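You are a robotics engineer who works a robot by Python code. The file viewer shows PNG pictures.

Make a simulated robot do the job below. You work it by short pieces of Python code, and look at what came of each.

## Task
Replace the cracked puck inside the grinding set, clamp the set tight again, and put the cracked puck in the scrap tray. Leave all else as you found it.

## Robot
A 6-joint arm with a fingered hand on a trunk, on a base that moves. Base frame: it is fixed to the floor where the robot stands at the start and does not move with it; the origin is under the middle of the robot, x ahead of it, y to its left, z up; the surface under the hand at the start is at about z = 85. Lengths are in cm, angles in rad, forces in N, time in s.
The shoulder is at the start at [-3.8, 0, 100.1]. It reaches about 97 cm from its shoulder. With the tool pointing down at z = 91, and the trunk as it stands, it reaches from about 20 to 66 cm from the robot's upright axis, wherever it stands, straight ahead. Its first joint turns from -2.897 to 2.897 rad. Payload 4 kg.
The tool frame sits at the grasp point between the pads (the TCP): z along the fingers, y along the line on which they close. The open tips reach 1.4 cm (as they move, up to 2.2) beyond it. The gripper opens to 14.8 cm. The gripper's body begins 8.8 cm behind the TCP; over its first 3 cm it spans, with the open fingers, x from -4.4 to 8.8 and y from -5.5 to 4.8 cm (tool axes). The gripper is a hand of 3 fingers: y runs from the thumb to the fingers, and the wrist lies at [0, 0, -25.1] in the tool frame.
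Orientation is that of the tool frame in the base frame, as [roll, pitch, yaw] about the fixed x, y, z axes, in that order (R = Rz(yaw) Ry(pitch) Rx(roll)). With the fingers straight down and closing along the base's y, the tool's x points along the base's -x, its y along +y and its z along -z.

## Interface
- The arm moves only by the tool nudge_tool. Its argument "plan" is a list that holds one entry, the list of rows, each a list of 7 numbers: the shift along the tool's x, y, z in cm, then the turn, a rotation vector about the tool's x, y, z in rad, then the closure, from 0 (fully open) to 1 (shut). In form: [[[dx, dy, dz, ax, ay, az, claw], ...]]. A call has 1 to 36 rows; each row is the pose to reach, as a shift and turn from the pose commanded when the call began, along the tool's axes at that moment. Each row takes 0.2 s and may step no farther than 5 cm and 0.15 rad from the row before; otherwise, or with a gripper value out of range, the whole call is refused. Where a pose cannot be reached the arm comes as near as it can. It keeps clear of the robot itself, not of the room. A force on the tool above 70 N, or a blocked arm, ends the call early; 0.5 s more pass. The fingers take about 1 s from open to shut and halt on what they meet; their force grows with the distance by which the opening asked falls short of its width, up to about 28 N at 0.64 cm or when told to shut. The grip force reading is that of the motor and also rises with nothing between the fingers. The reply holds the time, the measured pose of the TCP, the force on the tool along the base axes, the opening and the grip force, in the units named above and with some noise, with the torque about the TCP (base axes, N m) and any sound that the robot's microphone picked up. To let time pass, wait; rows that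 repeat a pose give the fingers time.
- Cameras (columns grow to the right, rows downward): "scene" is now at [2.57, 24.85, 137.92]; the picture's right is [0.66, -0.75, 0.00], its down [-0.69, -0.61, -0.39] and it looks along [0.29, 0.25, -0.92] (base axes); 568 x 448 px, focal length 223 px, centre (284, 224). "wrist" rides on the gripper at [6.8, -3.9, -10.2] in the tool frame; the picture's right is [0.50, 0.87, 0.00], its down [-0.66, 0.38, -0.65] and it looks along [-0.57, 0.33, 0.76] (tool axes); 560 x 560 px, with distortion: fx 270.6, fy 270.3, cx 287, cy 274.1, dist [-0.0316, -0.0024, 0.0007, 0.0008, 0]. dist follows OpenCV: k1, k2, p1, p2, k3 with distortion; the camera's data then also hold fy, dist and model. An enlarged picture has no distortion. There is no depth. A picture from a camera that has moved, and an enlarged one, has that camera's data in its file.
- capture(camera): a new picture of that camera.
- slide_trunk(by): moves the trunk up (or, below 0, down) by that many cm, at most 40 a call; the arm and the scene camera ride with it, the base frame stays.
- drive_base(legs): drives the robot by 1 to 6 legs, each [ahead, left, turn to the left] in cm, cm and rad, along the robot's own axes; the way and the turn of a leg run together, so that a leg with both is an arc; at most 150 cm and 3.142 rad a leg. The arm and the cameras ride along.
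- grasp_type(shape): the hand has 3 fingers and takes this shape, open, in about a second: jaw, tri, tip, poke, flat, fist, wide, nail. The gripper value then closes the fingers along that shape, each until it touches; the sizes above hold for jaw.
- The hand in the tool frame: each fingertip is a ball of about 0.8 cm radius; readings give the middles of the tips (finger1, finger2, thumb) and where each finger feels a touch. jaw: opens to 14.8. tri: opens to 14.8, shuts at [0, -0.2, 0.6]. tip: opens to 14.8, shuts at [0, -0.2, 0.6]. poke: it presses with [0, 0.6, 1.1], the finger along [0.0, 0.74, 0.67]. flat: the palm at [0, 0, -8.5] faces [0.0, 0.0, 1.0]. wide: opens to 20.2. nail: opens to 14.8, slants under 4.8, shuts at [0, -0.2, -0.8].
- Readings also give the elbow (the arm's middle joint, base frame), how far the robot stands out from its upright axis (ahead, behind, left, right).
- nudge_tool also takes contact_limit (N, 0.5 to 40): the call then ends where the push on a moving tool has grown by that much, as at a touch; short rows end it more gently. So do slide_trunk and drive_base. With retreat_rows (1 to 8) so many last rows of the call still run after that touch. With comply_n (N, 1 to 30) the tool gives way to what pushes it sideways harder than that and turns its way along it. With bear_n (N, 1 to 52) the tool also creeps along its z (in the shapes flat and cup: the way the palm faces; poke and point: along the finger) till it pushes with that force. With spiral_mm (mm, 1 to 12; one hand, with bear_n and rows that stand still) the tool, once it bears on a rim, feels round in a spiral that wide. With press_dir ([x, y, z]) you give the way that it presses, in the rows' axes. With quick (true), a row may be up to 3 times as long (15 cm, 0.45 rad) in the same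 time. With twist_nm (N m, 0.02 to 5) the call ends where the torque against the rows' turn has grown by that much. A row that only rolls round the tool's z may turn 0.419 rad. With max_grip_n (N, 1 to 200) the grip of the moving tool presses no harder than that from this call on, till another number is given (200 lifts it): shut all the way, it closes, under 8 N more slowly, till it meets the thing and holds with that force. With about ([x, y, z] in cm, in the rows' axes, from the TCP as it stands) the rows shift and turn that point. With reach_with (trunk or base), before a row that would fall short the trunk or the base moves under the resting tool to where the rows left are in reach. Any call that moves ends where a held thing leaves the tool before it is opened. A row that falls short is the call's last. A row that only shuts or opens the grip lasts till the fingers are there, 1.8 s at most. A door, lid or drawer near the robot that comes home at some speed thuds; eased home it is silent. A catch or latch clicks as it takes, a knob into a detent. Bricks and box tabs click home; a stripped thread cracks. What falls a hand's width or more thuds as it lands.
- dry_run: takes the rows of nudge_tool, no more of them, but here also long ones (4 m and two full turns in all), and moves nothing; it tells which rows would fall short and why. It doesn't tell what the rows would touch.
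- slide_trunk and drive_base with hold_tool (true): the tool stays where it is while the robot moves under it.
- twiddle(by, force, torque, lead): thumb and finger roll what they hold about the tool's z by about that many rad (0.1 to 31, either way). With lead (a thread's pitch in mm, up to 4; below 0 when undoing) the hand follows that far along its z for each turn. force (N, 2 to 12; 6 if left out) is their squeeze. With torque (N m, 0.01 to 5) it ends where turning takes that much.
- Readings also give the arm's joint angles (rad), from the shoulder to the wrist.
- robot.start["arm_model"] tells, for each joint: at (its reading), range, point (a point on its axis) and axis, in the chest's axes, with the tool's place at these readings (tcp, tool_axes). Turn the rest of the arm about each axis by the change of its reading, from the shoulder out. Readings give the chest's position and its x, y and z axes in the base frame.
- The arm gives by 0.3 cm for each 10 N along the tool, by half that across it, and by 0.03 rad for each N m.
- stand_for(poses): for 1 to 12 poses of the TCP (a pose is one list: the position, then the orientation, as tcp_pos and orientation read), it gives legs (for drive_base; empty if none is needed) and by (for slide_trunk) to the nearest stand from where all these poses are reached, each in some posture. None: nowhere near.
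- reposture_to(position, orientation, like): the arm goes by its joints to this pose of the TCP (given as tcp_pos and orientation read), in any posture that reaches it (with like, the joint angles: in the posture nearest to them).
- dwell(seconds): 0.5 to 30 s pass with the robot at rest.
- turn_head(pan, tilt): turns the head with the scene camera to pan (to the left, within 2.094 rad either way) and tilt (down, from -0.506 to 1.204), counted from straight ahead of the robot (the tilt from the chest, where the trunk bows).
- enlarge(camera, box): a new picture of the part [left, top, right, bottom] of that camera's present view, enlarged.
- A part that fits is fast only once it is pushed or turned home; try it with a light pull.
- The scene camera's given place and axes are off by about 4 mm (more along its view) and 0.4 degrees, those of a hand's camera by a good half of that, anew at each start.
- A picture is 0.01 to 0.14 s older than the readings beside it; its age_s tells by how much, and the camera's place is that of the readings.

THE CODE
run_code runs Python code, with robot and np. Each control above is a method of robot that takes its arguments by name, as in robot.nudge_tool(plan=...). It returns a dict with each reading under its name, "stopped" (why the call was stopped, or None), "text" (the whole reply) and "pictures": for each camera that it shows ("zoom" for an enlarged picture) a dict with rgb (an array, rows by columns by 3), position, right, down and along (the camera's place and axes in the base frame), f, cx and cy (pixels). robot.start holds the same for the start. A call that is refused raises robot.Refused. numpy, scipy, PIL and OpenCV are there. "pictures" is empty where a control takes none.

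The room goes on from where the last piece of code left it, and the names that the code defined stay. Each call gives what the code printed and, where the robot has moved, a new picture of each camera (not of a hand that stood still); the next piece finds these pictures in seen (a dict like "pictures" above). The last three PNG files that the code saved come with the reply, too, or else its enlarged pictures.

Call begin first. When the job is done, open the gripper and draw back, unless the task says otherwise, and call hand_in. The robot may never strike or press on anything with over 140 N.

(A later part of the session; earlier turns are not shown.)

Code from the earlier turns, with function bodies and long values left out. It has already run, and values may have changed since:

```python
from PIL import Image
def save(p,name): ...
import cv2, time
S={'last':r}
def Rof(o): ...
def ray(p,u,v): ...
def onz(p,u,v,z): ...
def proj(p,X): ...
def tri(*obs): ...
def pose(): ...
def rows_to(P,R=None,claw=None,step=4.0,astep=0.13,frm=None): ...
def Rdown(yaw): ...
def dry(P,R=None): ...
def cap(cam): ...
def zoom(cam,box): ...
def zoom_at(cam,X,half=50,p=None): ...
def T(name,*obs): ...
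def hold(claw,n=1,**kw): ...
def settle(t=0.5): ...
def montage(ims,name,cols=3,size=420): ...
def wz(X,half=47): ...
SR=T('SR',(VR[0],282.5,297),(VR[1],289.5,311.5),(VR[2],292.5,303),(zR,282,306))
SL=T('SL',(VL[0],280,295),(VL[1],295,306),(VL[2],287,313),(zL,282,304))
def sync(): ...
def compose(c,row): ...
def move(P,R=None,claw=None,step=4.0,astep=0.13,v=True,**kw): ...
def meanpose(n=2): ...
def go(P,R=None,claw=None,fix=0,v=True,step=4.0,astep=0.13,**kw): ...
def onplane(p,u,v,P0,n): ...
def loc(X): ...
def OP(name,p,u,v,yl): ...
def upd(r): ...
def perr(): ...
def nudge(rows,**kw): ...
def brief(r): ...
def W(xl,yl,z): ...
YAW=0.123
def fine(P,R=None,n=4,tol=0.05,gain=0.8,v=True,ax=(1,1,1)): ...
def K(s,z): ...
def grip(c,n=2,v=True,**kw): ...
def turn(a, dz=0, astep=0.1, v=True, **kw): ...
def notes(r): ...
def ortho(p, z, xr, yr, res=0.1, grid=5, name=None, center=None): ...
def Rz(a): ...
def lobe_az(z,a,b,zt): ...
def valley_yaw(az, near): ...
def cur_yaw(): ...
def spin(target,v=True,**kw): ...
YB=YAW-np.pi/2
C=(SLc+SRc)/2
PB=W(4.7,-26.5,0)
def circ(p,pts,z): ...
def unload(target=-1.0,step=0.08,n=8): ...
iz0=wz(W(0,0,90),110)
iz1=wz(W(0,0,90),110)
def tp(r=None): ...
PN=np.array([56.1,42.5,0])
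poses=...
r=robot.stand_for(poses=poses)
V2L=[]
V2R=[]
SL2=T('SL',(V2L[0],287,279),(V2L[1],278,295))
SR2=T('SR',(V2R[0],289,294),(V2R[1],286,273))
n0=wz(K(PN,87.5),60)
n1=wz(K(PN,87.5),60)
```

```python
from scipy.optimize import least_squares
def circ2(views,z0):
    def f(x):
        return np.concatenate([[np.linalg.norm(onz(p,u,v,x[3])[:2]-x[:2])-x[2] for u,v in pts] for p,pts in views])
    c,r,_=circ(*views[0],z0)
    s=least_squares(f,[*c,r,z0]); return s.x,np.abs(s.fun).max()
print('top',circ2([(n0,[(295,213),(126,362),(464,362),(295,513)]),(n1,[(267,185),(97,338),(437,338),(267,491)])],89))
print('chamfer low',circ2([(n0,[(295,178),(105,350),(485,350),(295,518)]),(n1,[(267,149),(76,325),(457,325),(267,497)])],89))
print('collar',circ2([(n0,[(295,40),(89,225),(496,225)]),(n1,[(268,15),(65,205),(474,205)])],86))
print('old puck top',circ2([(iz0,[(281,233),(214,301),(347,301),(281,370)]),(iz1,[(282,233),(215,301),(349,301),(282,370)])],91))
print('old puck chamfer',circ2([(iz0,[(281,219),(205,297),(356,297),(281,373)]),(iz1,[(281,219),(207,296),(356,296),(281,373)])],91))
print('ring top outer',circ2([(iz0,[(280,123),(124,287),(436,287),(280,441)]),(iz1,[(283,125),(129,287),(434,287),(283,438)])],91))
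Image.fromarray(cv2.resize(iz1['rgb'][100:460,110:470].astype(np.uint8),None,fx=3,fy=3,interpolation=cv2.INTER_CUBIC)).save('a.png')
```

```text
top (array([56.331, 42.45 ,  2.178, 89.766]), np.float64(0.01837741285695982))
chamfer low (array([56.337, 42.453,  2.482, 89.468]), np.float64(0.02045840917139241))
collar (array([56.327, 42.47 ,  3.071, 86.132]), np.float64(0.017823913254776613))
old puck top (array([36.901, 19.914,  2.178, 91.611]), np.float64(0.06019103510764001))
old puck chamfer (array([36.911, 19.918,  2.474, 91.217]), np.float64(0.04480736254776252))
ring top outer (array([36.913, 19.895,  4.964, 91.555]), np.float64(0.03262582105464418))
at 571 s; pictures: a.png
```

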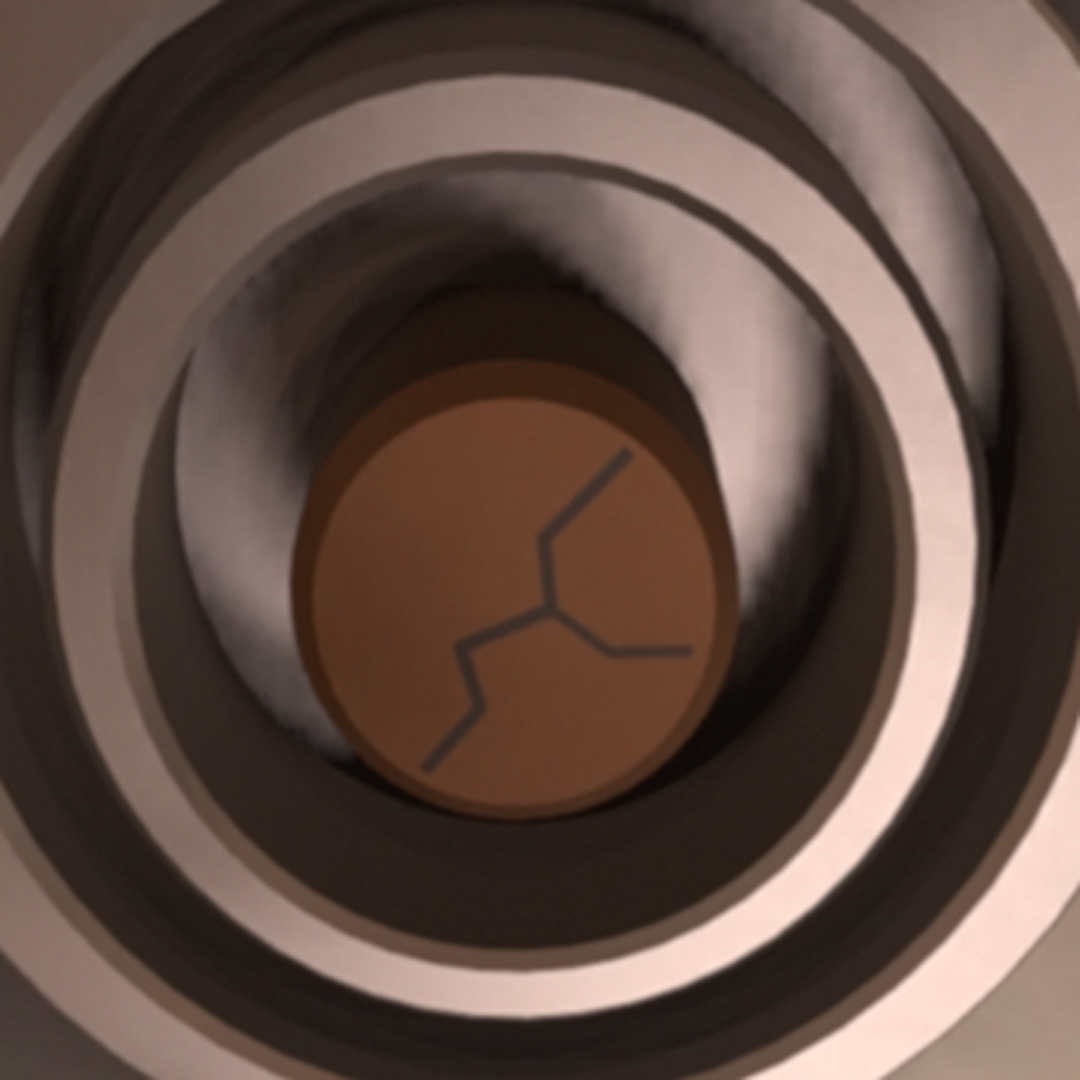

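```python
PN=np.array([56.33,42.45,0])
go(K(PN,93),Rdown(YB),claw=0.9)
S['cmd']=meanpose(1)
go(K(PN,91.6),Rdown(YB))
r=move(K(PN,90.3),step=0.08,contact_limit=1.5); r=settle(); brief(r); tp()
go(K(PN,92.5)); grip(0.6,2,v=False)
def trial(z,force,claw=0.73,lift=0.4,P=None):
    P=PN if P is None else P
    go(K(P,z+0.1),Rdown(YB),claw=0.62,step=1.0,v=False); fine(K(P,z),Rdown(YB),n=4)
    grip(claw,4,max_grip_n=force,v=False); r=settle(); brief(r); tp()
    c,R=S['cmd']
    for dz in np.arange(1,3)*lift/2:
        move(c+[0,0,dz],step=0.1,v=False); r=settle(); brief(r); tp()
    r=settle(2.0); brief(r); tp()
    move(c,step=0.1,v=False); r=settle(); brief(r)
    grip(0.62,3,v=False)
trial(89.2,14)
```

```text
t=576.9 p=[56.26 42.25 93.04] yaw=-1.452 zax=[-0.002  0.001] F=[-0.39 -0.02  0.02] T=[0.02 0.   0.  ] w=1.38 gf=0.0 j7=0.237 stop=None
t=578.5 p=[56.35 42.58 91.57] yaw=-1.452 zax=[-0.002  0.001] F=[-0.28 -0.28  0.13] T=[0.01 0.01 0.01] w=1.37 gf=0.1 j7=0.241 stop=None
   NOTE: stopped in row 9: the force on the tool changed by as much as was asked; the commanded pose now lies on the row's line, as far along as the tool got
t=580.8 p=[56.32 42.53 90.91] yaw=-1.452 zax=[-0.002  0.001] F=[ 0.1 -1.1  0.8] T=[-0.03  0.01  0.01] w=1.38 gf=0.0 j7=0.241 stop=stopped in row 9: the force on the tool changed by as much as was asked; the commanded pose now lies on the row's line, as far along as the tool got
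t=581.3 p=[56.32 42.53 90.91] yaw=-1.452 zax=[-0.002  0.001] F=[ 0.24 -0.54  0.52] T=[-0.01 -0.02  0.05] w=1.37 gf=0.1 j7=0.241 stop=None
   tips r,z: (1.54,0.50) (1.45,0.58) (1.56,0.55)
t=582.4 p=[56.4  42.58 92.62] yaw=-1.442 zax=[-0.002  0.001] F=[-0.12 -0.12 -0.17] T=[-0.02  0.02 -0.01] w=1.37 gf=0.0 j7=0.23 stop=None
t=587.1 p=[56.27 42.43 89.24] yaw=-1.450 zax=[0.    0.002] F=[0.  0.  0.4] T=[ 0.01 -0.03  0.  ] w=5.53 gf=0.0 j7=0.241 stop=None
t=589.2 p=[56.15 42.48 89.16] yaw=-1.450 zax=[-0.001  0.002] F=[-0.67  0.01  0.05] T=[0.   0.01 0.01] w=4.55 gf=13.9 j7=0.241 stop=None
   tips r,z: (3.03,0.54) (2.97,0.63) (2.92,0.45)  touch r,z: (2.57,0.51) (2.52,0.59) (2.37,0.49)
t=590.6 p=[56.27 42.55 89.24] yaw=-1.450 zax=[-0.001  0.002] F=[ 0.06 -0.23 -4.91] T=[0.01 0.05 0.03] w=4.58 gf=14.0 j7=0.239 stop=None
   tips r,z: (3.03,0.54) (2.97,0.63) (2.92,0.45)  touch r,z: (2.56,0.49) (2.48,0.61) (2.37,0.53)
t=592.0 p=[56.19 42.48 89.39] yaw=-1.450 zax=[-0.001  0.002] F=[-0.06  0.14 -4.97] T=[-0.04  0.04 -0.01] w=4.58 gf=13.8 j7=0.239 stop=None
   tips r,z: (3.03,0.54) (2.97,0.63) (2.92,0.45)  touch r,z: (2.57,0.48) (2.50,0.62) (2.39,0.43)
t=594.0 p=[56.19 42.48 89.39] yaw=-1.450 zax=[-0.001  0.002] F=[ 0.01 -0.23 -4.73] T=[-0.01 -0.02 -0.01] w=4.58 gf=14.0 j7=0.239 stop=None
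   tips r,z: (3.03,0.54) (2.97,0.63) (2.92,0.45)  touch r,z: (2.57,0.52) (2.49,0.60) (2.45,0.49)
t=596.2 p=[56.31 42.28 89.14] yaw=-1.450 zax=[-0.001  0.002] F=[-0.12  0.66 -1.26] T=[0.01 0.01 0.  ] w=4.58 gf=14.2 j7=0.237 stop=None
at 598 s; pictures: scene, wrist
```

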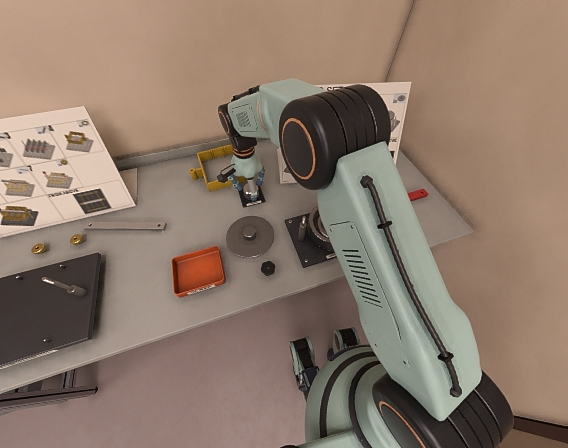

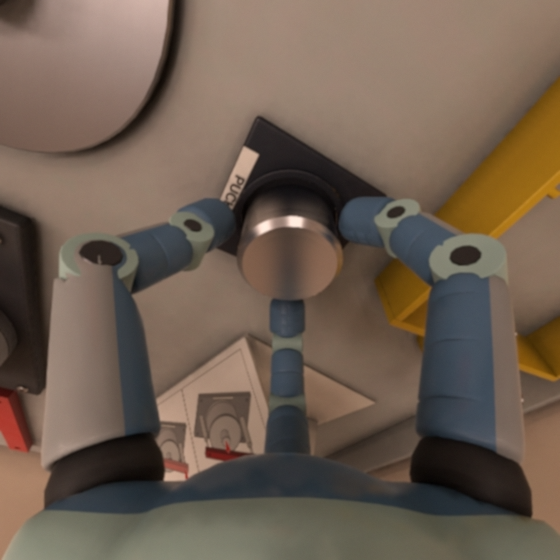

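```python
PN=np.array([56.28,42.45,0])
trial(89.45,12,lift=0.5)
print('----')
trial(89.7,12,lift=0.5)
```

```text
t=599.9 p=[56.32 42.42 89.5 ] yaw=-1.443 zax=[-0.002  0.001] F=[0.6 0.5 0.5] T=[-0.02  0.   -0.03] w=5.61 gf=0.1 j7=0.229 stop=None
t=601.9 p=[56.34 42.42 89.46] yaw=-1.443 zax=[-0.002  0.001] F=[ 1.13 -0.23 -0.11] T=[-0.03 -0.03  0.  ] w=4.61 gf=11.9 j7=0.229 stop=None
   tips r,z: (2.91,0.60) (3.01,0.49) (2.90,0.45)  touch r,z: (2.55,0.60) (2.56,0.59) (2.43,0.50)
t=603.2 p=[56.29 42.45 89.55] yaw=-1.443 zax=[ 0.008 -0.002] F=[-0.1   0.01 -4.8 ] T=[-0.03  0.02  0.01] w=4.58 gf=11.5 j7=0.234 stop=None
   tips r,z: (2.91,0.60) (3.01,0.49) (3.06,0.58)  touch r,z: (2.51,0.58) (2.56,0.51) (2.46,0.51)
t=604.4 p=[56.29 42.53 89.74] yaw=-1.443 zax=[ 0.008 -0.002] F=[ 0.33 -0.04 -6.01] T=[0.03 0.01 0.  ] w=4.58 gf=12.1 j7=0.236 stop=None
   tips r,z: (2.91,0.60) (3.01,0.49) (3.06,0.58)  touch r,z: (2.48,0.59) (2.48,0.55) (2.38,0.54)
t=606.4 p=[56.29 42.53 89.74] yaw=-1.443 zax=[ 0.008 -0.002] F=[-0.14  0.01 -5.96] T=[ 0.01 -0.01  0.  ] w=4.61 gf=11.4 j7=0.236 stop=None
   tips r,z: (2.91,0.60) (3.01,0.58) (3.06,0.58)  touch r,z: (2.46,0.64) (2.57,0.56) (2.34,0.46)
t=608.0 p=[56.33 42.46 89.48] yaw=-1.441 zax=[ 0.005 -0.   ] F=[ 0.01 -0.33 -3.57] T=[0.01 0.02 0.01] w=4.59 gf=11.9 j7=0.236 stop=None
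----
t=612.2 p=[56.32 42.58 89.65] yaw=-1.451 zax=[-0.003 -0.   ] F=[-0.5  0.6 -0.5] T=[-0.04 -0.02  0.02] w=5.58 gf=0.0 j7=0.239 stop=None
t=614.9 p=[56.29 42.59 89.62] yaw=-1.451 zax=[-0.003 -0.   ] F=[-0.22 -0.32 -0.04] T=[-0.03 -0.02  0.03] w=4.72 gf=12.0 j7=0.239 stop=None
   tips r,z: (3.04,0.51) (3.01,0.52) (2.93,0.46)  touch r,z: (2.50,0.49) (2.50,0.50) (2.41,0.54)
t=616.9 p=[56.25 42.54 89.97] yaw=-1.451 zax=[-0.003 -0.   ] F=[ 0.25 -0.37 -5.7 ] T=[ 0.    0.03 -0.02] w=4.69 gf=11.7 j7=0.239 stop=None
   tips r,z: (3.10,0.51) (3.01,0.52) (2.93,0.46)  touch r,z: (2.48,0.48) (2.47,0.51) (2.44,0.45)
t=618.5 p=[56.3  42.54 90.33] yaw=-1.451 zax=[-0.003 -0.   ] F=[-0.19  0.08 -5.51] T=[-0.01  0.01  0.04] w=4.69 gf=12.4 j7=0.239 stop=None
   tips r,z: (3.10,0.51) (3.01,0.52) (2.93,0.46)  touch r,z: (2.57,0.54) (2.48,0.47) (2.45,0.52)
t=620.5 p=[56.3  42.53 90.33] yaw=-1.451 zax=[-0.003 -0.   ] F=[-0.18 -0.14 -5.87] T=[ 0.    0.01 -0.01] w=4.67 gf=12.1 j7=0.239 stop=None
   tips r,z: (2.93,0.47) (3.00,0.58) (2.93,0.46)  touch r,z: (2.51,0.49) (2.45,0.59) (2.45,0.44)
t=622.9 p=[56.24 42.54 89.8 ] yaw=-1.451 zax=[-0.003 -0.   ] F=[-0.14  0.01 -5.41] T=[-0.01  0.01 -0.04] w=4.66 gf=12.1 j7=0.239 stop=None
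at 624 s; pictures: scene, wrist
```

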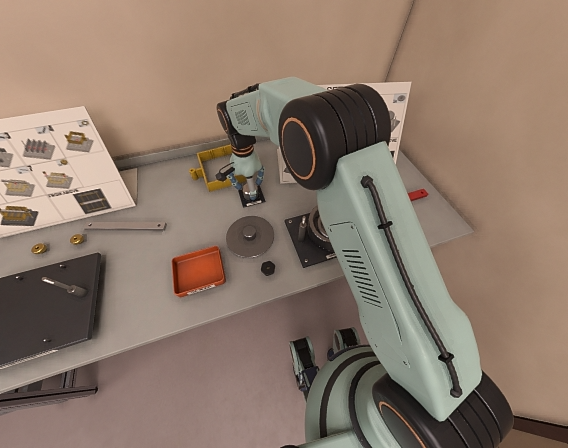

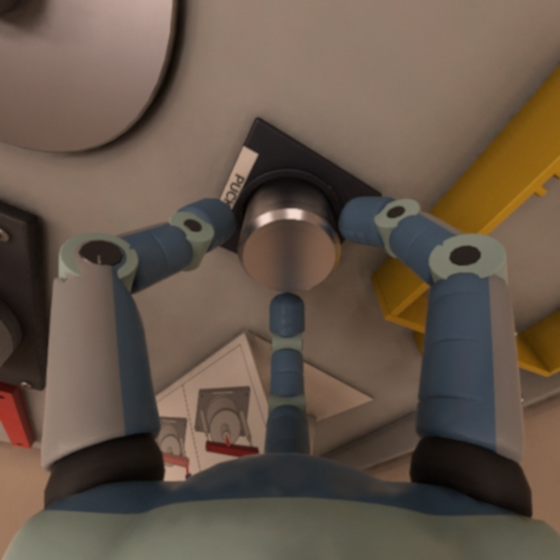

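```python
go(K(PN,94),step=1.5); nchk=wz(K(PN,88),60)
go(K(PN,103))
go(W(0,0,103),Rdown(YB),claw=0.35)
S['cmd']=meanpose(1)
go(W(0,0,100),Rdown(YB))
jz0=wz(W(0,0,91),110)
def disp(p,z,cen,half,name=None,res=0.02,circles=()):
    # top-down rectified view in world axes: up=+x, left=+y
    n=int(2*half/res); xs=cen[0]+half-res*np.arange(n); ys=cen[1]+half-res*np.arange(n)
    Y,X=np.meshgrid(ys,xs); P=np.stack([X,Y,np.full_like(X,z)],-1)
    D=P-p['position']; c=np.stack([D@p['right'],D@p['down'],D@p['along']],-1)
    u=p['cx']+p['f']*c[...,0]/c[...,2]; v=p['cy']+p['f']*c[...,1]/c[...,2]
    im=cv2.remap(p['rgb'].astype(np.uint8),u.astype(np.float32),v.astype(np.float32),cv2.INTER_CUBIC)
    for (cx,cy,rr) in circles:
        cv2.circle(im,(int(round((cen[1]+half-cy)/res)),int(round((cen[0]+half-cx)/res))),int(round(rr/res)),(0,255,255),1)
    if name: Image.fromarray(im).save(name)
    return im
disp(jz0,91.6,C,8,'a.png',circles=[(C[0],C[1],4.96),(C[0],C[1],2.18)]); save(nchk,'b.png')
```

```text
t=626.0 p=[56.   42.48 94.25] yaw=-1.451 zax=[-0.003 -0.   ] F=[ 0.2  -0.01  0.15] T=[0.01 0.   0.  ] w=5.63 gf=0.0 j7=0.239 stop=None
t=627.6 p=[ 56.23  42.53 103.35] yaw=-1.451 zax=[-0.003 -0.   ] F=[ 0.21  0.27 -0.32] T=[-0.01  0.    0.03] w=5.63 gf=0.0 j7=0.234 stop=None
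t=630.2 p=[ 36.88  19.72 103.05] yaw=-1.442 zax=[ 0.005 -0.007] F=[ 0.11 -0.1   0.13] T=[-0.01  0.    0.02] w=9.5 gf=0.0 j7=-0.201 stop=None
t=631.9 p=[ 37.18  19.85 100.05] yaw=-1.448 zax=[-0.003  0.003] F=[-0.05 -0.15  0.05] T=[ 0.02 -0.02 -0.02] w=9.5 gf=0.1 j7=-0.201 stop=None
at 632 s; pictures: scene, wrist, a.png, b.png
```

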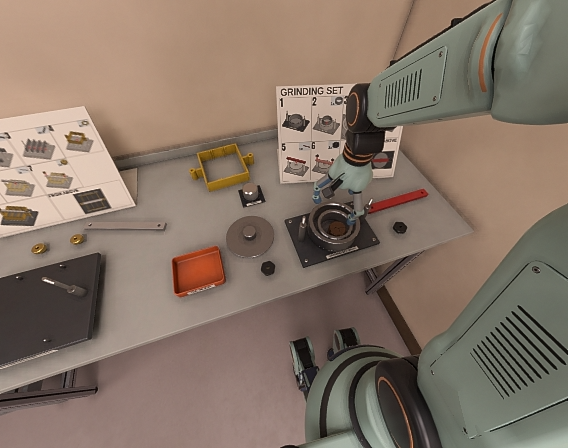

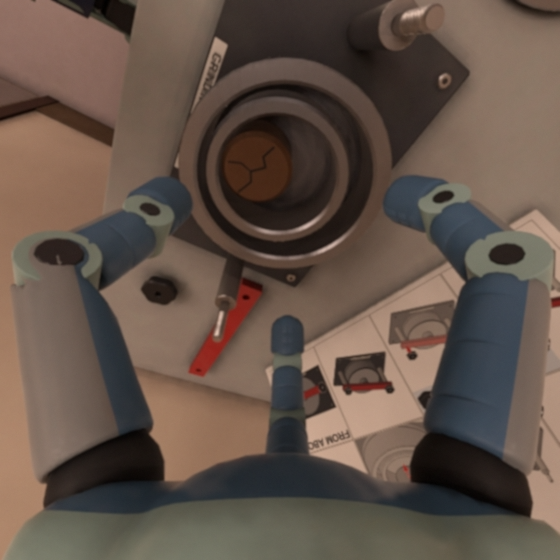

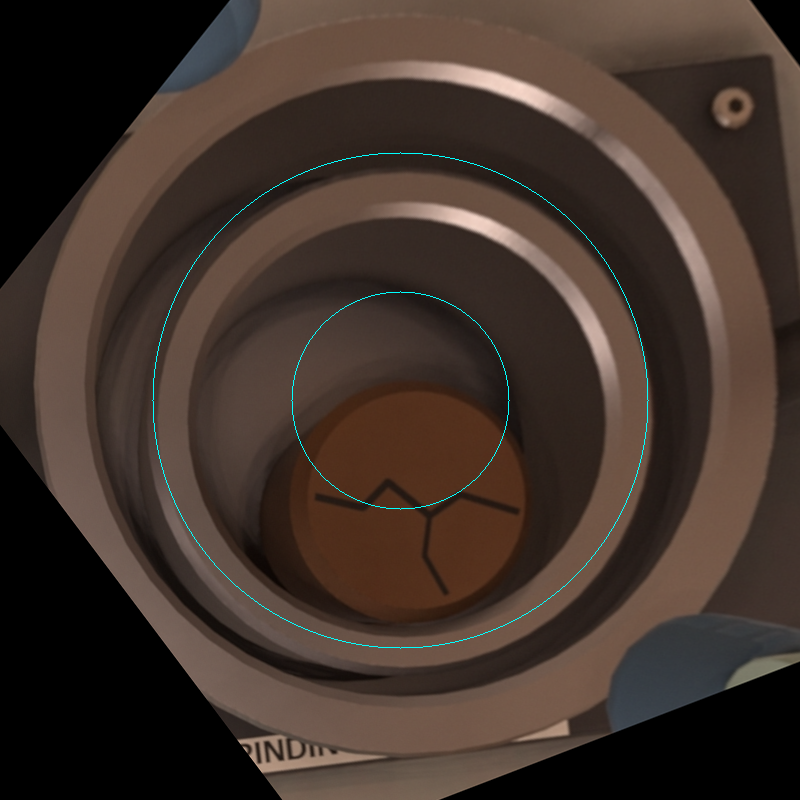

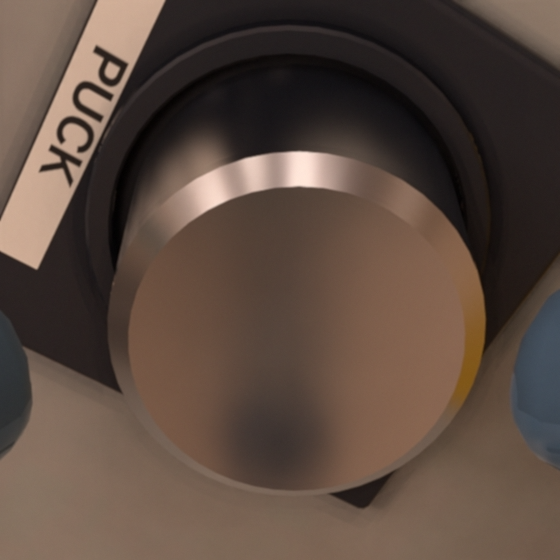

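```python
PK=np.array([34.72,19.64,0]); RG=np.array([36.31,19.87,0])
YP=np.radians(-22)
go(K(PK,95),Rdown(YP),claw=0.78)
go(K(PK,93.4),step=1.0); fine(K(PK,93.3),Rdown(YP),n=3); tp()
z0=wz(K(PK,91.5),110)
r=move(K(S['cmd'][0],92.0),step=0.08,contact_limit=4); r=settle(); brief(r); tp()
z1=wz(K(PK,91.5),110); montage([z0,z1],'a.png',2,560)
```

```text
t=634.6 p=[34.78 19.86 95.14] yaw=-0.379 zax=[-0.005  0.003] F=[-0.43  0.56 -0.27] T=[-0.01 -0.02  0.04] w=3.25 gf=0.1 j7=-1.279 stop=None
t=636.0 p=[34.75 19.87 93.62] yaw=-0.381 zax=[-0.005  0.003] F=[0.08 0.18 0.07] T=[-0.01  0.02 -0.04] w=3.27 gf=0.0 j7=-1.278 stop=None
t=637.5 p=[34.67 19.69 93.49] yaw=-0.391 zax=[-0.004  0.002] F=[ 0.1 -0.4  0. ] T=[0.   0.   0.05] w=3.27 gf=0.1 j7=-1.278 stop=None
   tips r,z: (2.43,0.57) (2.24,0.57) (2.49,0.55)
   NOTE: stopped in row 14: the force on the tool changed by as much as was asked; the commanded pose now lies on the row's line, as far along as the tool got
t=640.8 p=[34.68 19.54 92.61] yaw=-0.391 zax=[-0.004  0.002] F=[-0.1  0.5  1.4] T=[ 0.02 -0.03 -0.04] w=3.35 gf=0.1 j7=-1.281 stop=stopped in row 14: the force on the tool changed by as much as was asked; the commanded pose now lies on the row's line, as far along as the tool got
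t=641.3 p=[34.67 19.54 92.62] yaw=-0.391 zax=[-0.004  0.002] F=[-0.08  0.66  0.82] T=[0.04 0.   0.  ] w=3.35 gf=0.1 j7=-1.281 stop=None
   tips r,z: (2.38,0.60) (2.39,0.68) (2.49,0.55)  touch r,z: (2.31,1.52) (2.37,1.47) -
at 641 s; pictures: scene, wrist, a.png
```

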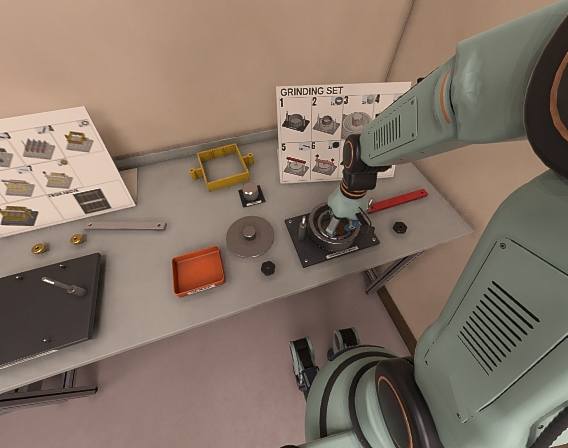

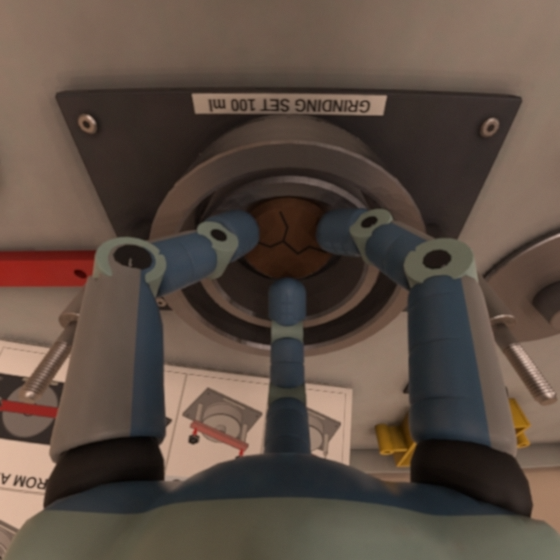

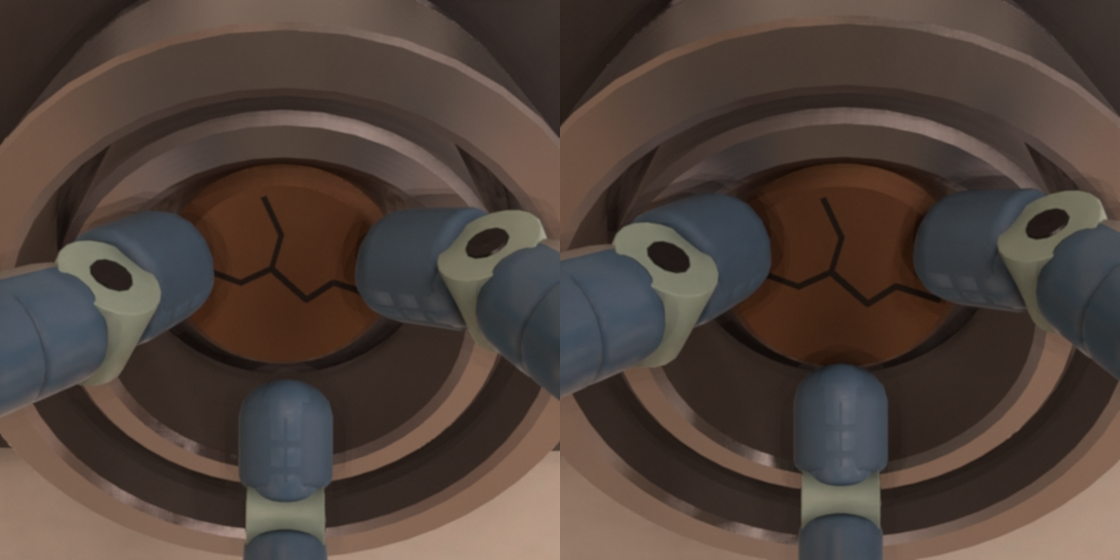

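```python
def wshift(d,n=4,hold_rows=2,**kw):
    R=S['cmd'][1]; dl=R.T@np.array(d,float)
    rows=[[*map(float,dl*i/n),0,0,0,S['claw']] for i in range(1,n+1)]; rows+= [rows[-1]]*hold_rows
    return nudge(rows,**kw)
r=nudge([[0,0,0,0,0,0,S['claw']]]*5,bear_n=5); brief(r); tp()
ims=[]
for i in range(2):
    r=wshift([0.4,0.07,0],n=4,bear_n=5); brief(r); tp()
    ims.append(wz(K(PK,91.5)+[0.5,0,0],110))
montage(ims,'a.png',2,560)
```

```text
t=642.4 p=[34.7  19.57 92.58] yaw=-0.391 zax=[-0.004  0.004] F=[0.06 0.97 4.03] T=[ 0.03 -0.04 -0.02] w=3.29 gf=0.0 j7=-1.283 stop=None
   tips r,z: (2.52,0.61) (2.39,0.68) (2.49,0.55)  touch r,z: (2.38,1.54) (2.35,1.59) (2.18,1.31)
t=644.1 p=[35.09 19.8  92.58] yaw=-0.388 zax=[-0.009  0.003] F=[-2.51  1.16  5.37] T=[0.01 0.09 0.05] w=3.18 gf=0.1 j7=-1.279 stop=None
   tips r,z: (2.52,0.61) (2.39,0.68) (2.49,0.55)  touch r,z: (2.39,1.48) - (2.39,1.34)
t=645.8 p=[35.48 19.69 92.52] yaw=-0.390 zax=[-0.009  0.003] F=[-2.9   1.13  5.32] T=[0.01 0.12 0.  ] w=3.37 gf=4.5 j7=-1.276 stop=None
   tips r,z: (2.52,0.56) (2.04,0.43) (2.53,0.60)  touch r,z: (2.26,1.40) - (2.58,1.33)
at 646 s; pictures: scene, wrist, a.png
```

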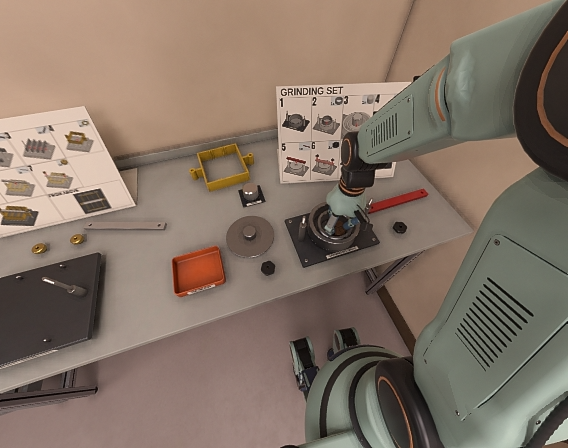

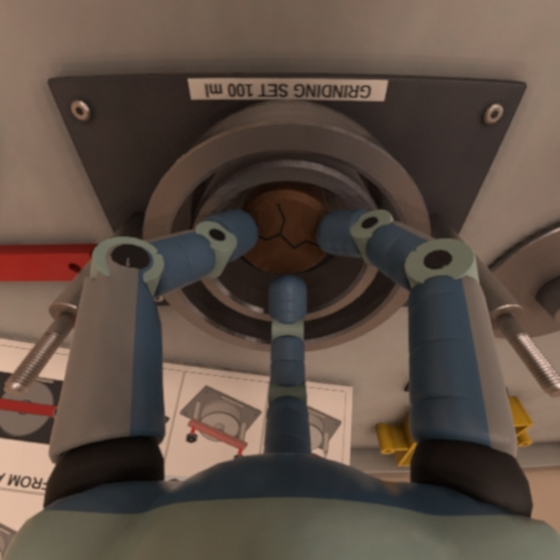

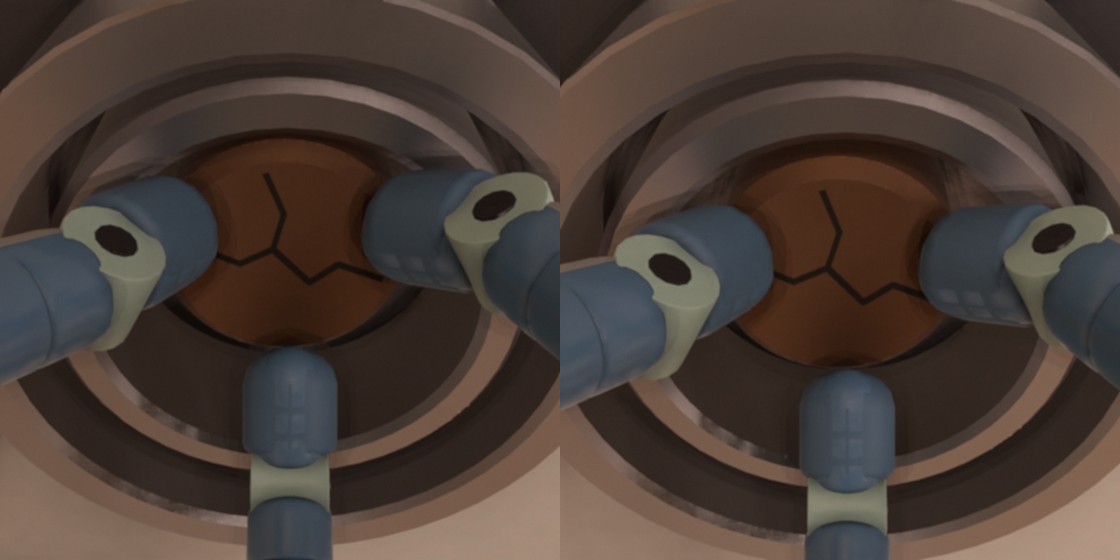

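```python
for i in range(3):
    r=wshift([0.37,0.05,0],n=4,bear_n=6); brief(r); tp()
c,R=S['cmd']
go(c+[0,0,2],Rdown(YP),step=0.7)
go(K(RG,99),claw=0.4)
jz1=wz(W(0,0,91),110)
go(K(RG,99),Rdown(YP-np.pi))
jz2=wz(W(0,0,91),110)
cc=[(RG[0],RG[1],4.96),(RG[0],RG[1],2.18)]
montage([disp(jz1,91.6,RG,7,circles=cc),disp(jz2,91.6,RG,7,circles=cc)],'a.png',2,700)
```

```text
t=647.5 p=[35.81 19.95 92.48] yaw=-0.390 zax=[-0.009  0.001] F=[-3.28 -0.17  5.97] T=[-0.02  0.11 -0.01] w=3.37 gf=5.0 j7=-1.267 stop=None
   tips r,z: (2.44,0.55) (1.94,0.41) (2.56,0.55)  touch r,z: (2.24,1.48) (1.82,1.46) (2.57,1.49)
t=649.2 p=[36.28 19.81 92.47] yaw=-0.390 zax=[-0.008  0.001] F=[-3.84 -0.55  5.91] T=[-0.04  0.11 -0.04] w=3.4 gf=3.4 j7=-1.264 stop=None
   tips r,z: (2.44,0.55) (1.94,0.38) (2.52,0.55)  touch r,z: (2.30,1.44) (1.64,1.27) (2.70,1.41)
t=650.6 p=[36.44 19.94 92.55] yaw=-0.392 zax=[-0.01  0.  ] F=[-3.97 -0.41  6.74] T=[-0.06  0.12 -0.03] w=3.27 gf=4.8 j7=-1.26 stop=None
   tips r,z: (2.44,0.55) (1.69,0.40) (2.52,0.55)  touch r,z: (2.21,1.38) - (2.52,1.41)
   NOTE: stopped in row 3: the held thing left the tool; the commanded pose is now the measured one
t=651.5 p=[36.61 19.83 93.03] yaw=-0.383 zax=[-0.    -0.001] F=[-0.4  0.3 -0.5] T=[-0.01 -0.02  0.  ] w=3.29 gf=0.0 j7=-1.265 stop=stopped in row 3: the held thing left the tool; the commanded pose is now the measured one
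t=653.0 p=[36.51 19.78 99.14] yaw=-0.383 zax=[-0.    -0.001] F=[-0.17  0.28 -0.08] T=[-0.02  0.02  0.04] w=8.86 gf=0.1 j7=-1.267 stop=None
   NOTE: out of reach, approached as far as the arm can: row 15 (row 15: joint 6 at its end (1 is at the shoulder); short by 0.1 cm and 0.122 rad)
   OFF [ 0.07  0.16 -0.06] [-0.013 -0.006 -1.377]
t=656.7 p=[36.38 20.03 98.94] yaw=1.379 zax=[-0.003 -0.013] F=[-0.3   0.27 -0.38] T=[-0.03 -0.01  0.02] w=8.86 gf=0.0 j7=-3.007 stop=None
at 657 s; pictures: scene, wrist, a.png
```

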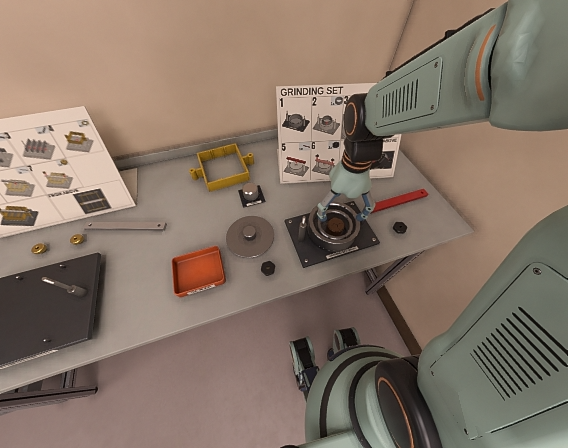

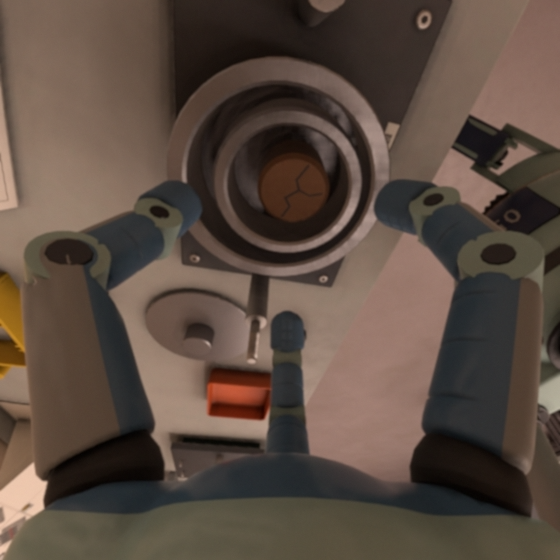

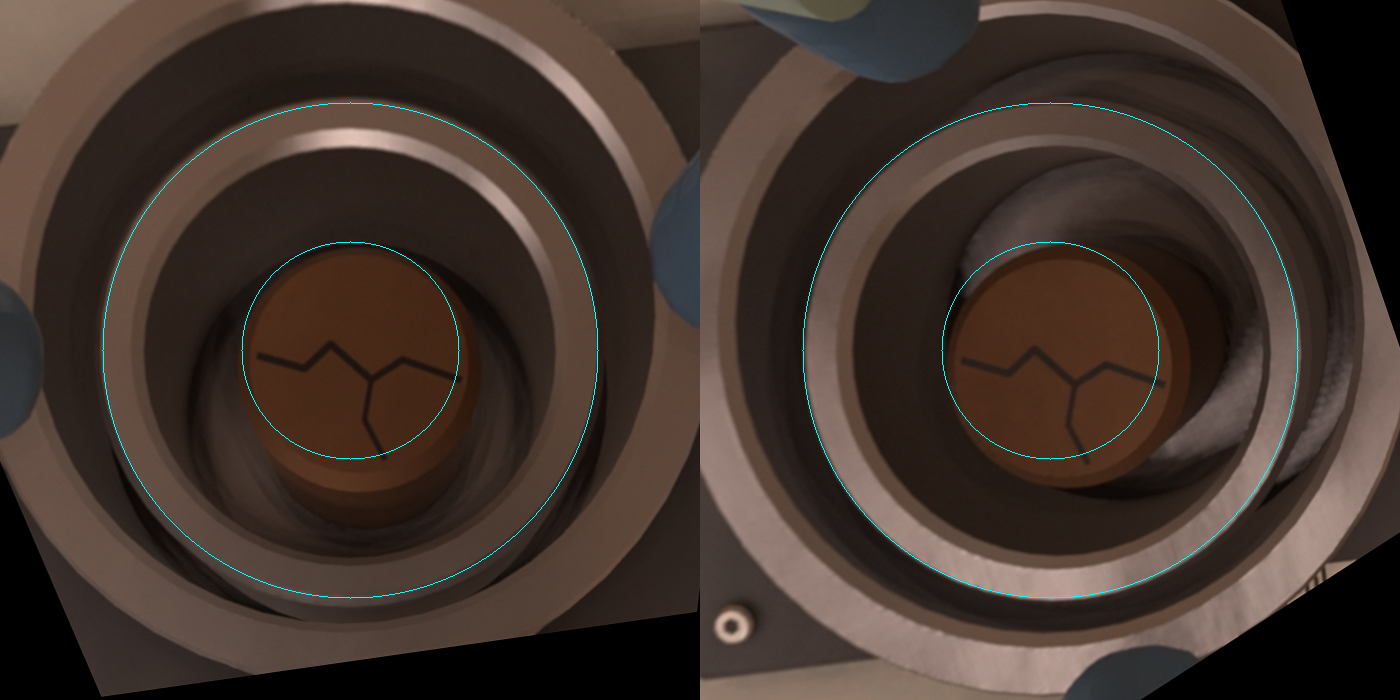

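```python
S['cmd']=meanpose(1)
PM=np.array([36.14,19.75,0])
go(K(PM,99),Rdown(0.0),claw=0.5)
go(K(PM,96),Rdown(YB)); grip(0.66,3)
go(K(PM,93.3),step=1.0); fine(K(PM,93.0),Rdown(YB),n=4)
for i in range(14):
    c,R=S['cmd']; p=pose()[0]
    move(c-[0,0,0.17],v=False); r=settle(); brief(r); tp()
    if r['mean force'][2]>7 or r['tcp_pos'][2]<91.1: break
z=wz(K(PM,91.5),110); s=zoom_at('scene',W(0,0,92),25); montage([z,s],'a.png',2,560)
```

```text
t=660.2 p=[35.99 19.78 98.9 ] yaw=-0.002 zax=[-0.003  0.001] F=[ 0.14  0.13 -0.37] T=[0.03 0.   0.01] w=7.24 gf=0.0 j7=-1.658 stop=None
t=663.5 p=[36.19 19.73 96.11] yaw=-1.445 zax=[0.001 0.002] F=[-0.29 -0.3  -0.07] T=[ 0.   -0.01 -0.01] w=7.24 gf=0.0 j7=-0.213 stop=None
t=665.0 p=[36.19 19.73 96.1 ] yaw=-1.445 zax=[0.001 0.002] F=[ 0.1   0.01 -0.3 ] T=[-0.03  0.01  0.  ] w=4.9 gf=0.0 j7=-0.215 stop=None
   tips [[2.84, 1.58, 0.61], [-2.81, 1.59, 0.58], [-0.02, -3.28, 0.58]]
t=666.6 p=[35.97 19.84 93.27] yaw=-1.445 zax=[0.001 0.002] F=[-0.24 -0.22  0.01] T=[-0.02 -0.01 -0.05] w=5.04 gf=0.1 j7=-0.215 stop=None
t=668.6 p=[36.   19.71 93.  ] yaw=-1.447 zax=[0.    0.002] F=[0. 0. 0.] T=[-0.02  0.02  0.  ] w=5.04 gf=0.0 j7=-0.215 stop=None
t=669.6 p=[35.97 19.71 92.73] yaw=-1.447 zax=[0.    0.002] F=[ 0.19 -0.11 -0.11] T=[ 0.01  0.   -0.02] w=5.04 gf=0.1 j7=-0.215 stop=None
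   tips r,z: (3.25,0.61) (3.23,0.58) (3.28,0.58)
t=670.8 p=[36.06 19.72 92.72] yaw=-1.447 zax=[0.    0.002] F=[-0.37 -0.28 -0.09] T=[-0.02 -0.01 -0.03] w=5.04 gf=0.2 j7=-0.215 stop=None
   tips r,z: (3.25,0.61) (3.23,0.58) (3.28,0.58)
t=671.8 p=[36.04 19.67 92.41] yaw=-1.447 zax=[0.    0.002] F=[-0.3   0.21  0.03] T=[-0.03 -0.03 -0.02] w=5.04 gf=0.1 j7=-0.216 stop=None
   tips r,z: (3.25,0.61) (3.23,0.58) (3.28,0.58)
t=672.7 p=[36.04 19.79 92.32] yaw=-1.447 zax=[0.    0.002] F=[-0.05 -0.5   0.13] T=[ 0.01  0.04 -0.03] w=5.04 gf=0.0 j7=-0.216 stop=None
   tips r,z: (3.25,0.61) (3.23,0.58) (3.28,0.58)
t=673.8 p=[36.19 19.64 92.11] yaw=-1.447 zax=[0.    0.002] F=[ 0.17  0.28 -0.33] T=[-0.02  0.03 -0.04] w=5.04 gf=0.0 j7=-0.216 stop=None
   tips r,z: (3.25,0.61) (3.23,0.58) (3.28,0.58)
t=674.6 p=[36.09 19.75 92.07] yaw=-1.447 zax=[0.    0.002] F=[-0.3  -0.1  -0.19] T=[ 0.02 -0.02 -0.02] w=5.04 gf=0.0 j7=-0.216 stop=None
   tips r,z: (3.25,0.61) (3.23,0.58) (3.28,0.58)
t=675.6 p=[36.15 19.67 91.92] yaw=-1.447 zax=[-0.002 -0.   ] F=[0.62 0.51 2.  ] T=[0.03 0.08 0.  ] w=4.91 gf=0.0 j7=-0.218 stop=None
   tips r,z: (3.25,0.61) (3.23,0.58) (3.17,0.60)  touch r,z: - - (3.83,0.90)
t=676.8 p=[36.13 19.58 91.95] yaw=-1.444 zax=[-0.001  0.001] F=[ 2.85 -0.2   3.15] T=[-0.03  0.07  0.05] w=4.93 gf=0.1 j7=-0.216 stop=None
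   tips r,z: (3.25,0.61) (3.23,0.58) (3.17,0.60)  touch r,z: - - (3.66,0.75)
t=677.8 p=[35.92 19.76 91.6 ] yaw=-1.445 zax=[0. 0.] F=[2.7  1.5  3.15] T=[-0.02  0.02 -0.01] w=5.07 gf=0.1 j7=-0.215 stop=None
   tips r,z: (3.25,0.61) (3.30,0.51) (3.28,0.64)  touch r,z: (4.43,0.57) (4.23,0.51) (3.94,0.66)
t=678.9 p=[35.9  19.78 91.57] yaw=-1.445 zax=[ 0.002 -0.002] F=[2.04 0.47 7.02] T=[-0.11  0.08 -0.07] w=4.85 gf=0.1 j7=-0.209 stop=None
   tips r,z: (3.25,0.61) (3.26,0.56) (3.28,0.64)  touch r,z: (4.35,0.50) (4.04,0.50) (3.93,0.53)
at 679 s; pictures: scene, wrist, a.png
```

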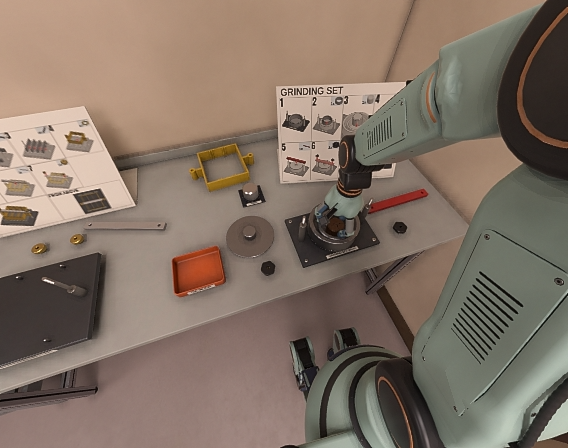

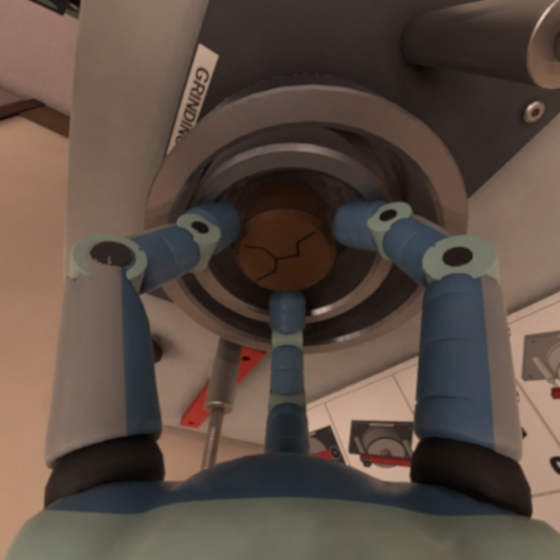

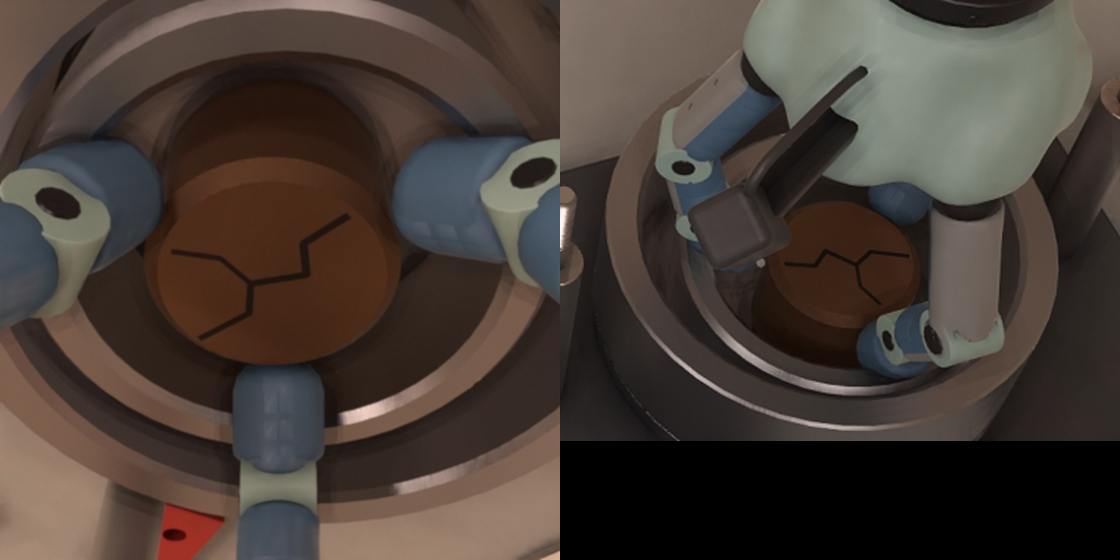

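```python
r=grip(0.70,4,max_grip_n=3,v=False); r=settle(); brief(r); tp()
for i in range(4):
    c,R=S['cmd']; F=np.array(S['last']['mean force'])
    move(c+np.clip(F*[1,1,0]*0.015,-0.06,0.06)-[0,0,0.12],v=False); r=settle(); brief(r); tp()
    if r['mean force'][2]>13 or r['tcp_pos'][2]<91.0: break
z=wz(K(PM,91.5),110); s=zoom_at('scene',W(0,0,92),25); montage([z,s],'a.png',2,560)
```

```text
t=680.4 p=[36.08 19.65 91.53] yaw=-1.445 zax=[ 0.001 -0.004] F=[-0.91  0.35  5.13] T=[-0.08 -0.02  0.  ] w=4.8 gf=2.9 j7=-0.204 stop=None
   tips r,z: (3.05,0.49) (3.20,0.48) (3.07,0.62)  touch r,z: (2.51,0.64) (3.24,0.55) (2.76,0.65)
t=681.2 p=[36.08 19.65 91.54] yaw=-1.445 zax=[ 0.003 -0.004] F=[0.16 1.13 5.55] T=[-0.14 -0.06  0.  ] w=4.73 gf=2.6 j7=-0.204 stop=None
   tips r,z: (3.05,0.49) (3.12,0.61) (3.07,0.62)  touch r,z: (2.46,0.67) (3.28,0.51) (2.78,0.52)
t=682.1 p=[36.09 19.64 91.49] yaw=-1.445 zax=[ 0.005 -0.008] F=[-0.43  0.94  9.22] T=[-0.21 -0.11  0.02] w=4.77 gf=2.5 j7=-0.201 stop=None
   tips r,z: (3.05,0.49) (2.98,0.53) (3.07,0.62)  touch r,z: (2.43,0.48) (3.47,0.37) (2.98,0.48)
t=682.9 p=[36.09 19.63 91.48] yaw=-1.445 zax=[ 0.006 -0.008] F=[-0.55  1.13 10.41] T=[-0.22 -0.11 -0.02] w=4.77 gf=3.4 j7=-0.199 stop=None
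   tips r,z: (3.05,0.49) (2.98,0.53) (3.07,0.62)  touch r,z: (2.29,0.54) (3.49,0.38) (2.97,0.48)
t=683.8 p=[36.1  19.84 91.42] yaw=-1.446 zax=[ 0.009 -0.01 ] F=[-0.59  1.29 14.7 ] T=[-0.27 -0.1  -0.02] w=4.76 gf=2.8 j7=-0.195 stop=None
   tips r,z: (3.05,0.49) (2.98,0.53) (3.07,0.62)  touch r,z: (3.07,0.39) (3.52,0.36) (3.11,0.58)
at 684 s; pictures: scene, wrist, a.png
```

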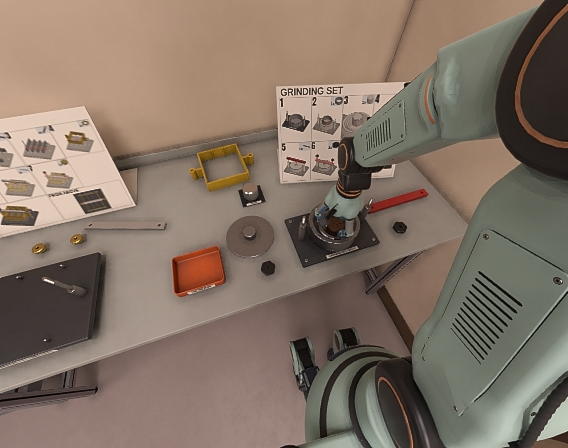

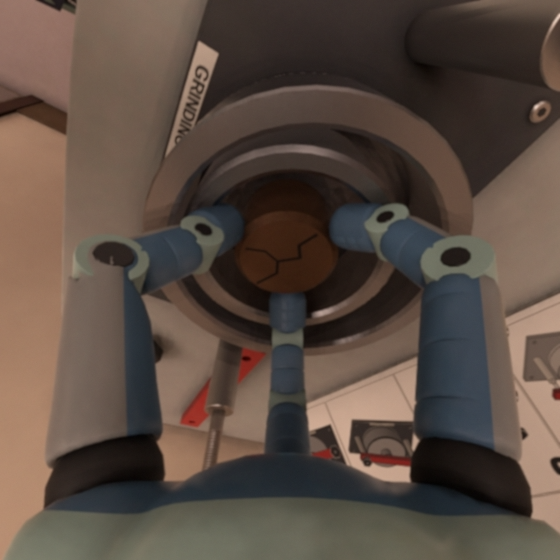

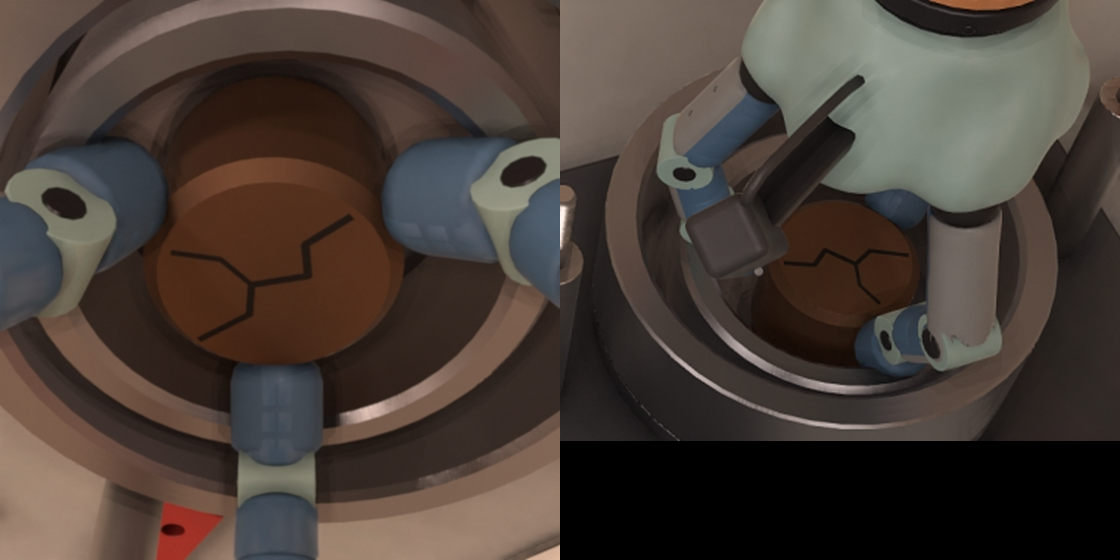

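```python
for i in range(5):
    c,R=S['cmd']; r=S['last']; F=np.array(r['mean force']); Tq=np.array(r['wrist_torque'])
    cop=np.array([-Tq[1],Tq[0],0])/max(F[2],5)*100
    d=np.clip(-cop*0.05,-0.1,0.1)+[0,0,np.clip((F[2]-15)*0.02,-0.1,0.1)]
    move(c+d,v=False); r=settle(); print(cop); brief(r); tp()
```

```text
[ 0.68  -1.837  0.   ]
t=684.7 p=[36.11 19.87 91.41] yaw=-1.443 zax=[ 0.009 -0.012] F=[-1.65 -0.44 15.75] T=[-0.25 -0.14  0.03] w=4.77 gf=3.3 j7=-0.194 stop=None
   tips r,z: (2.94,0.42) (2.98,0.53) (3.07,0.62)  touch r,z: (3.24,0.38) (3.52,0.37) (2.93,0.51)
[ 0.889 -1.587  0.   ]
t=685.6 p=[36.09 19.88 91.41] yaw=-1.443 zax=[ 0.009 -0.012] F=[ 0.41 -1.97 13.52] T=[-0.25 -0.14  0.04] w=4.75 gf=3.3 j7=-0.194 stop=None
   tips r,z: (3.03,0.50) (2.98,0.53) (3.07,0.62)  touch r,z: (3.09,0.42) (3.46,0.42) (2.98,0.40)
[ 1.036 -1.849  0.   ]
t=686.6 p=[35.95 19.79 91.32] yaw=-1.443 zax=[ 0.01 -0.01] F=[ 1.33 -3.74 14.9 ] T=[-0.21 -0.12  0.06] w=4.75 gf=3.1 j7=-0.195 stop=None
   tips r,z: (2.85,0.48) (3.11,0.52) (3.07,0.62)  touch r,z: (3.49,0.27) (3.56,0.37) (3.12,0.54)
[ 0.805 -1.409  0.   ]
t=687.4 p=[35.96 19.79 91.32] yaw=-1.444 zax=[ 0.01  -0.009] F=[ 1.48 -4.19 14.97] T=[-0.2  -0.14  0.02] w=4.73 gf=3.2 j7=-0.195 stop=None
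   tips r,z: (2.85,0.48) (3.11,0.52) (3.07,0.62)  touch r,z: (3.46,0.27) (3.50,0.45) (3.15,0.53)
[ 0.935 -1.336  0.   ]
t=688.3 p=[35.98 19.81 91.33] yaw=-1.444 zax=[ 0.009 -0.009] F=[ 0.48 -4.96 13.08] T=[-0.18 -0.13  0.06] w=4.72 gf=3.1 j7=-0.194 stop=None
   tips r,z: (2.85,0.48) (3.11,0.52) (3.07,0.62)  touch r,z: (3.41,0.33) (3.56,0.39) (3.04,0.45)
at 688 s; pictures: scene, wrist
```

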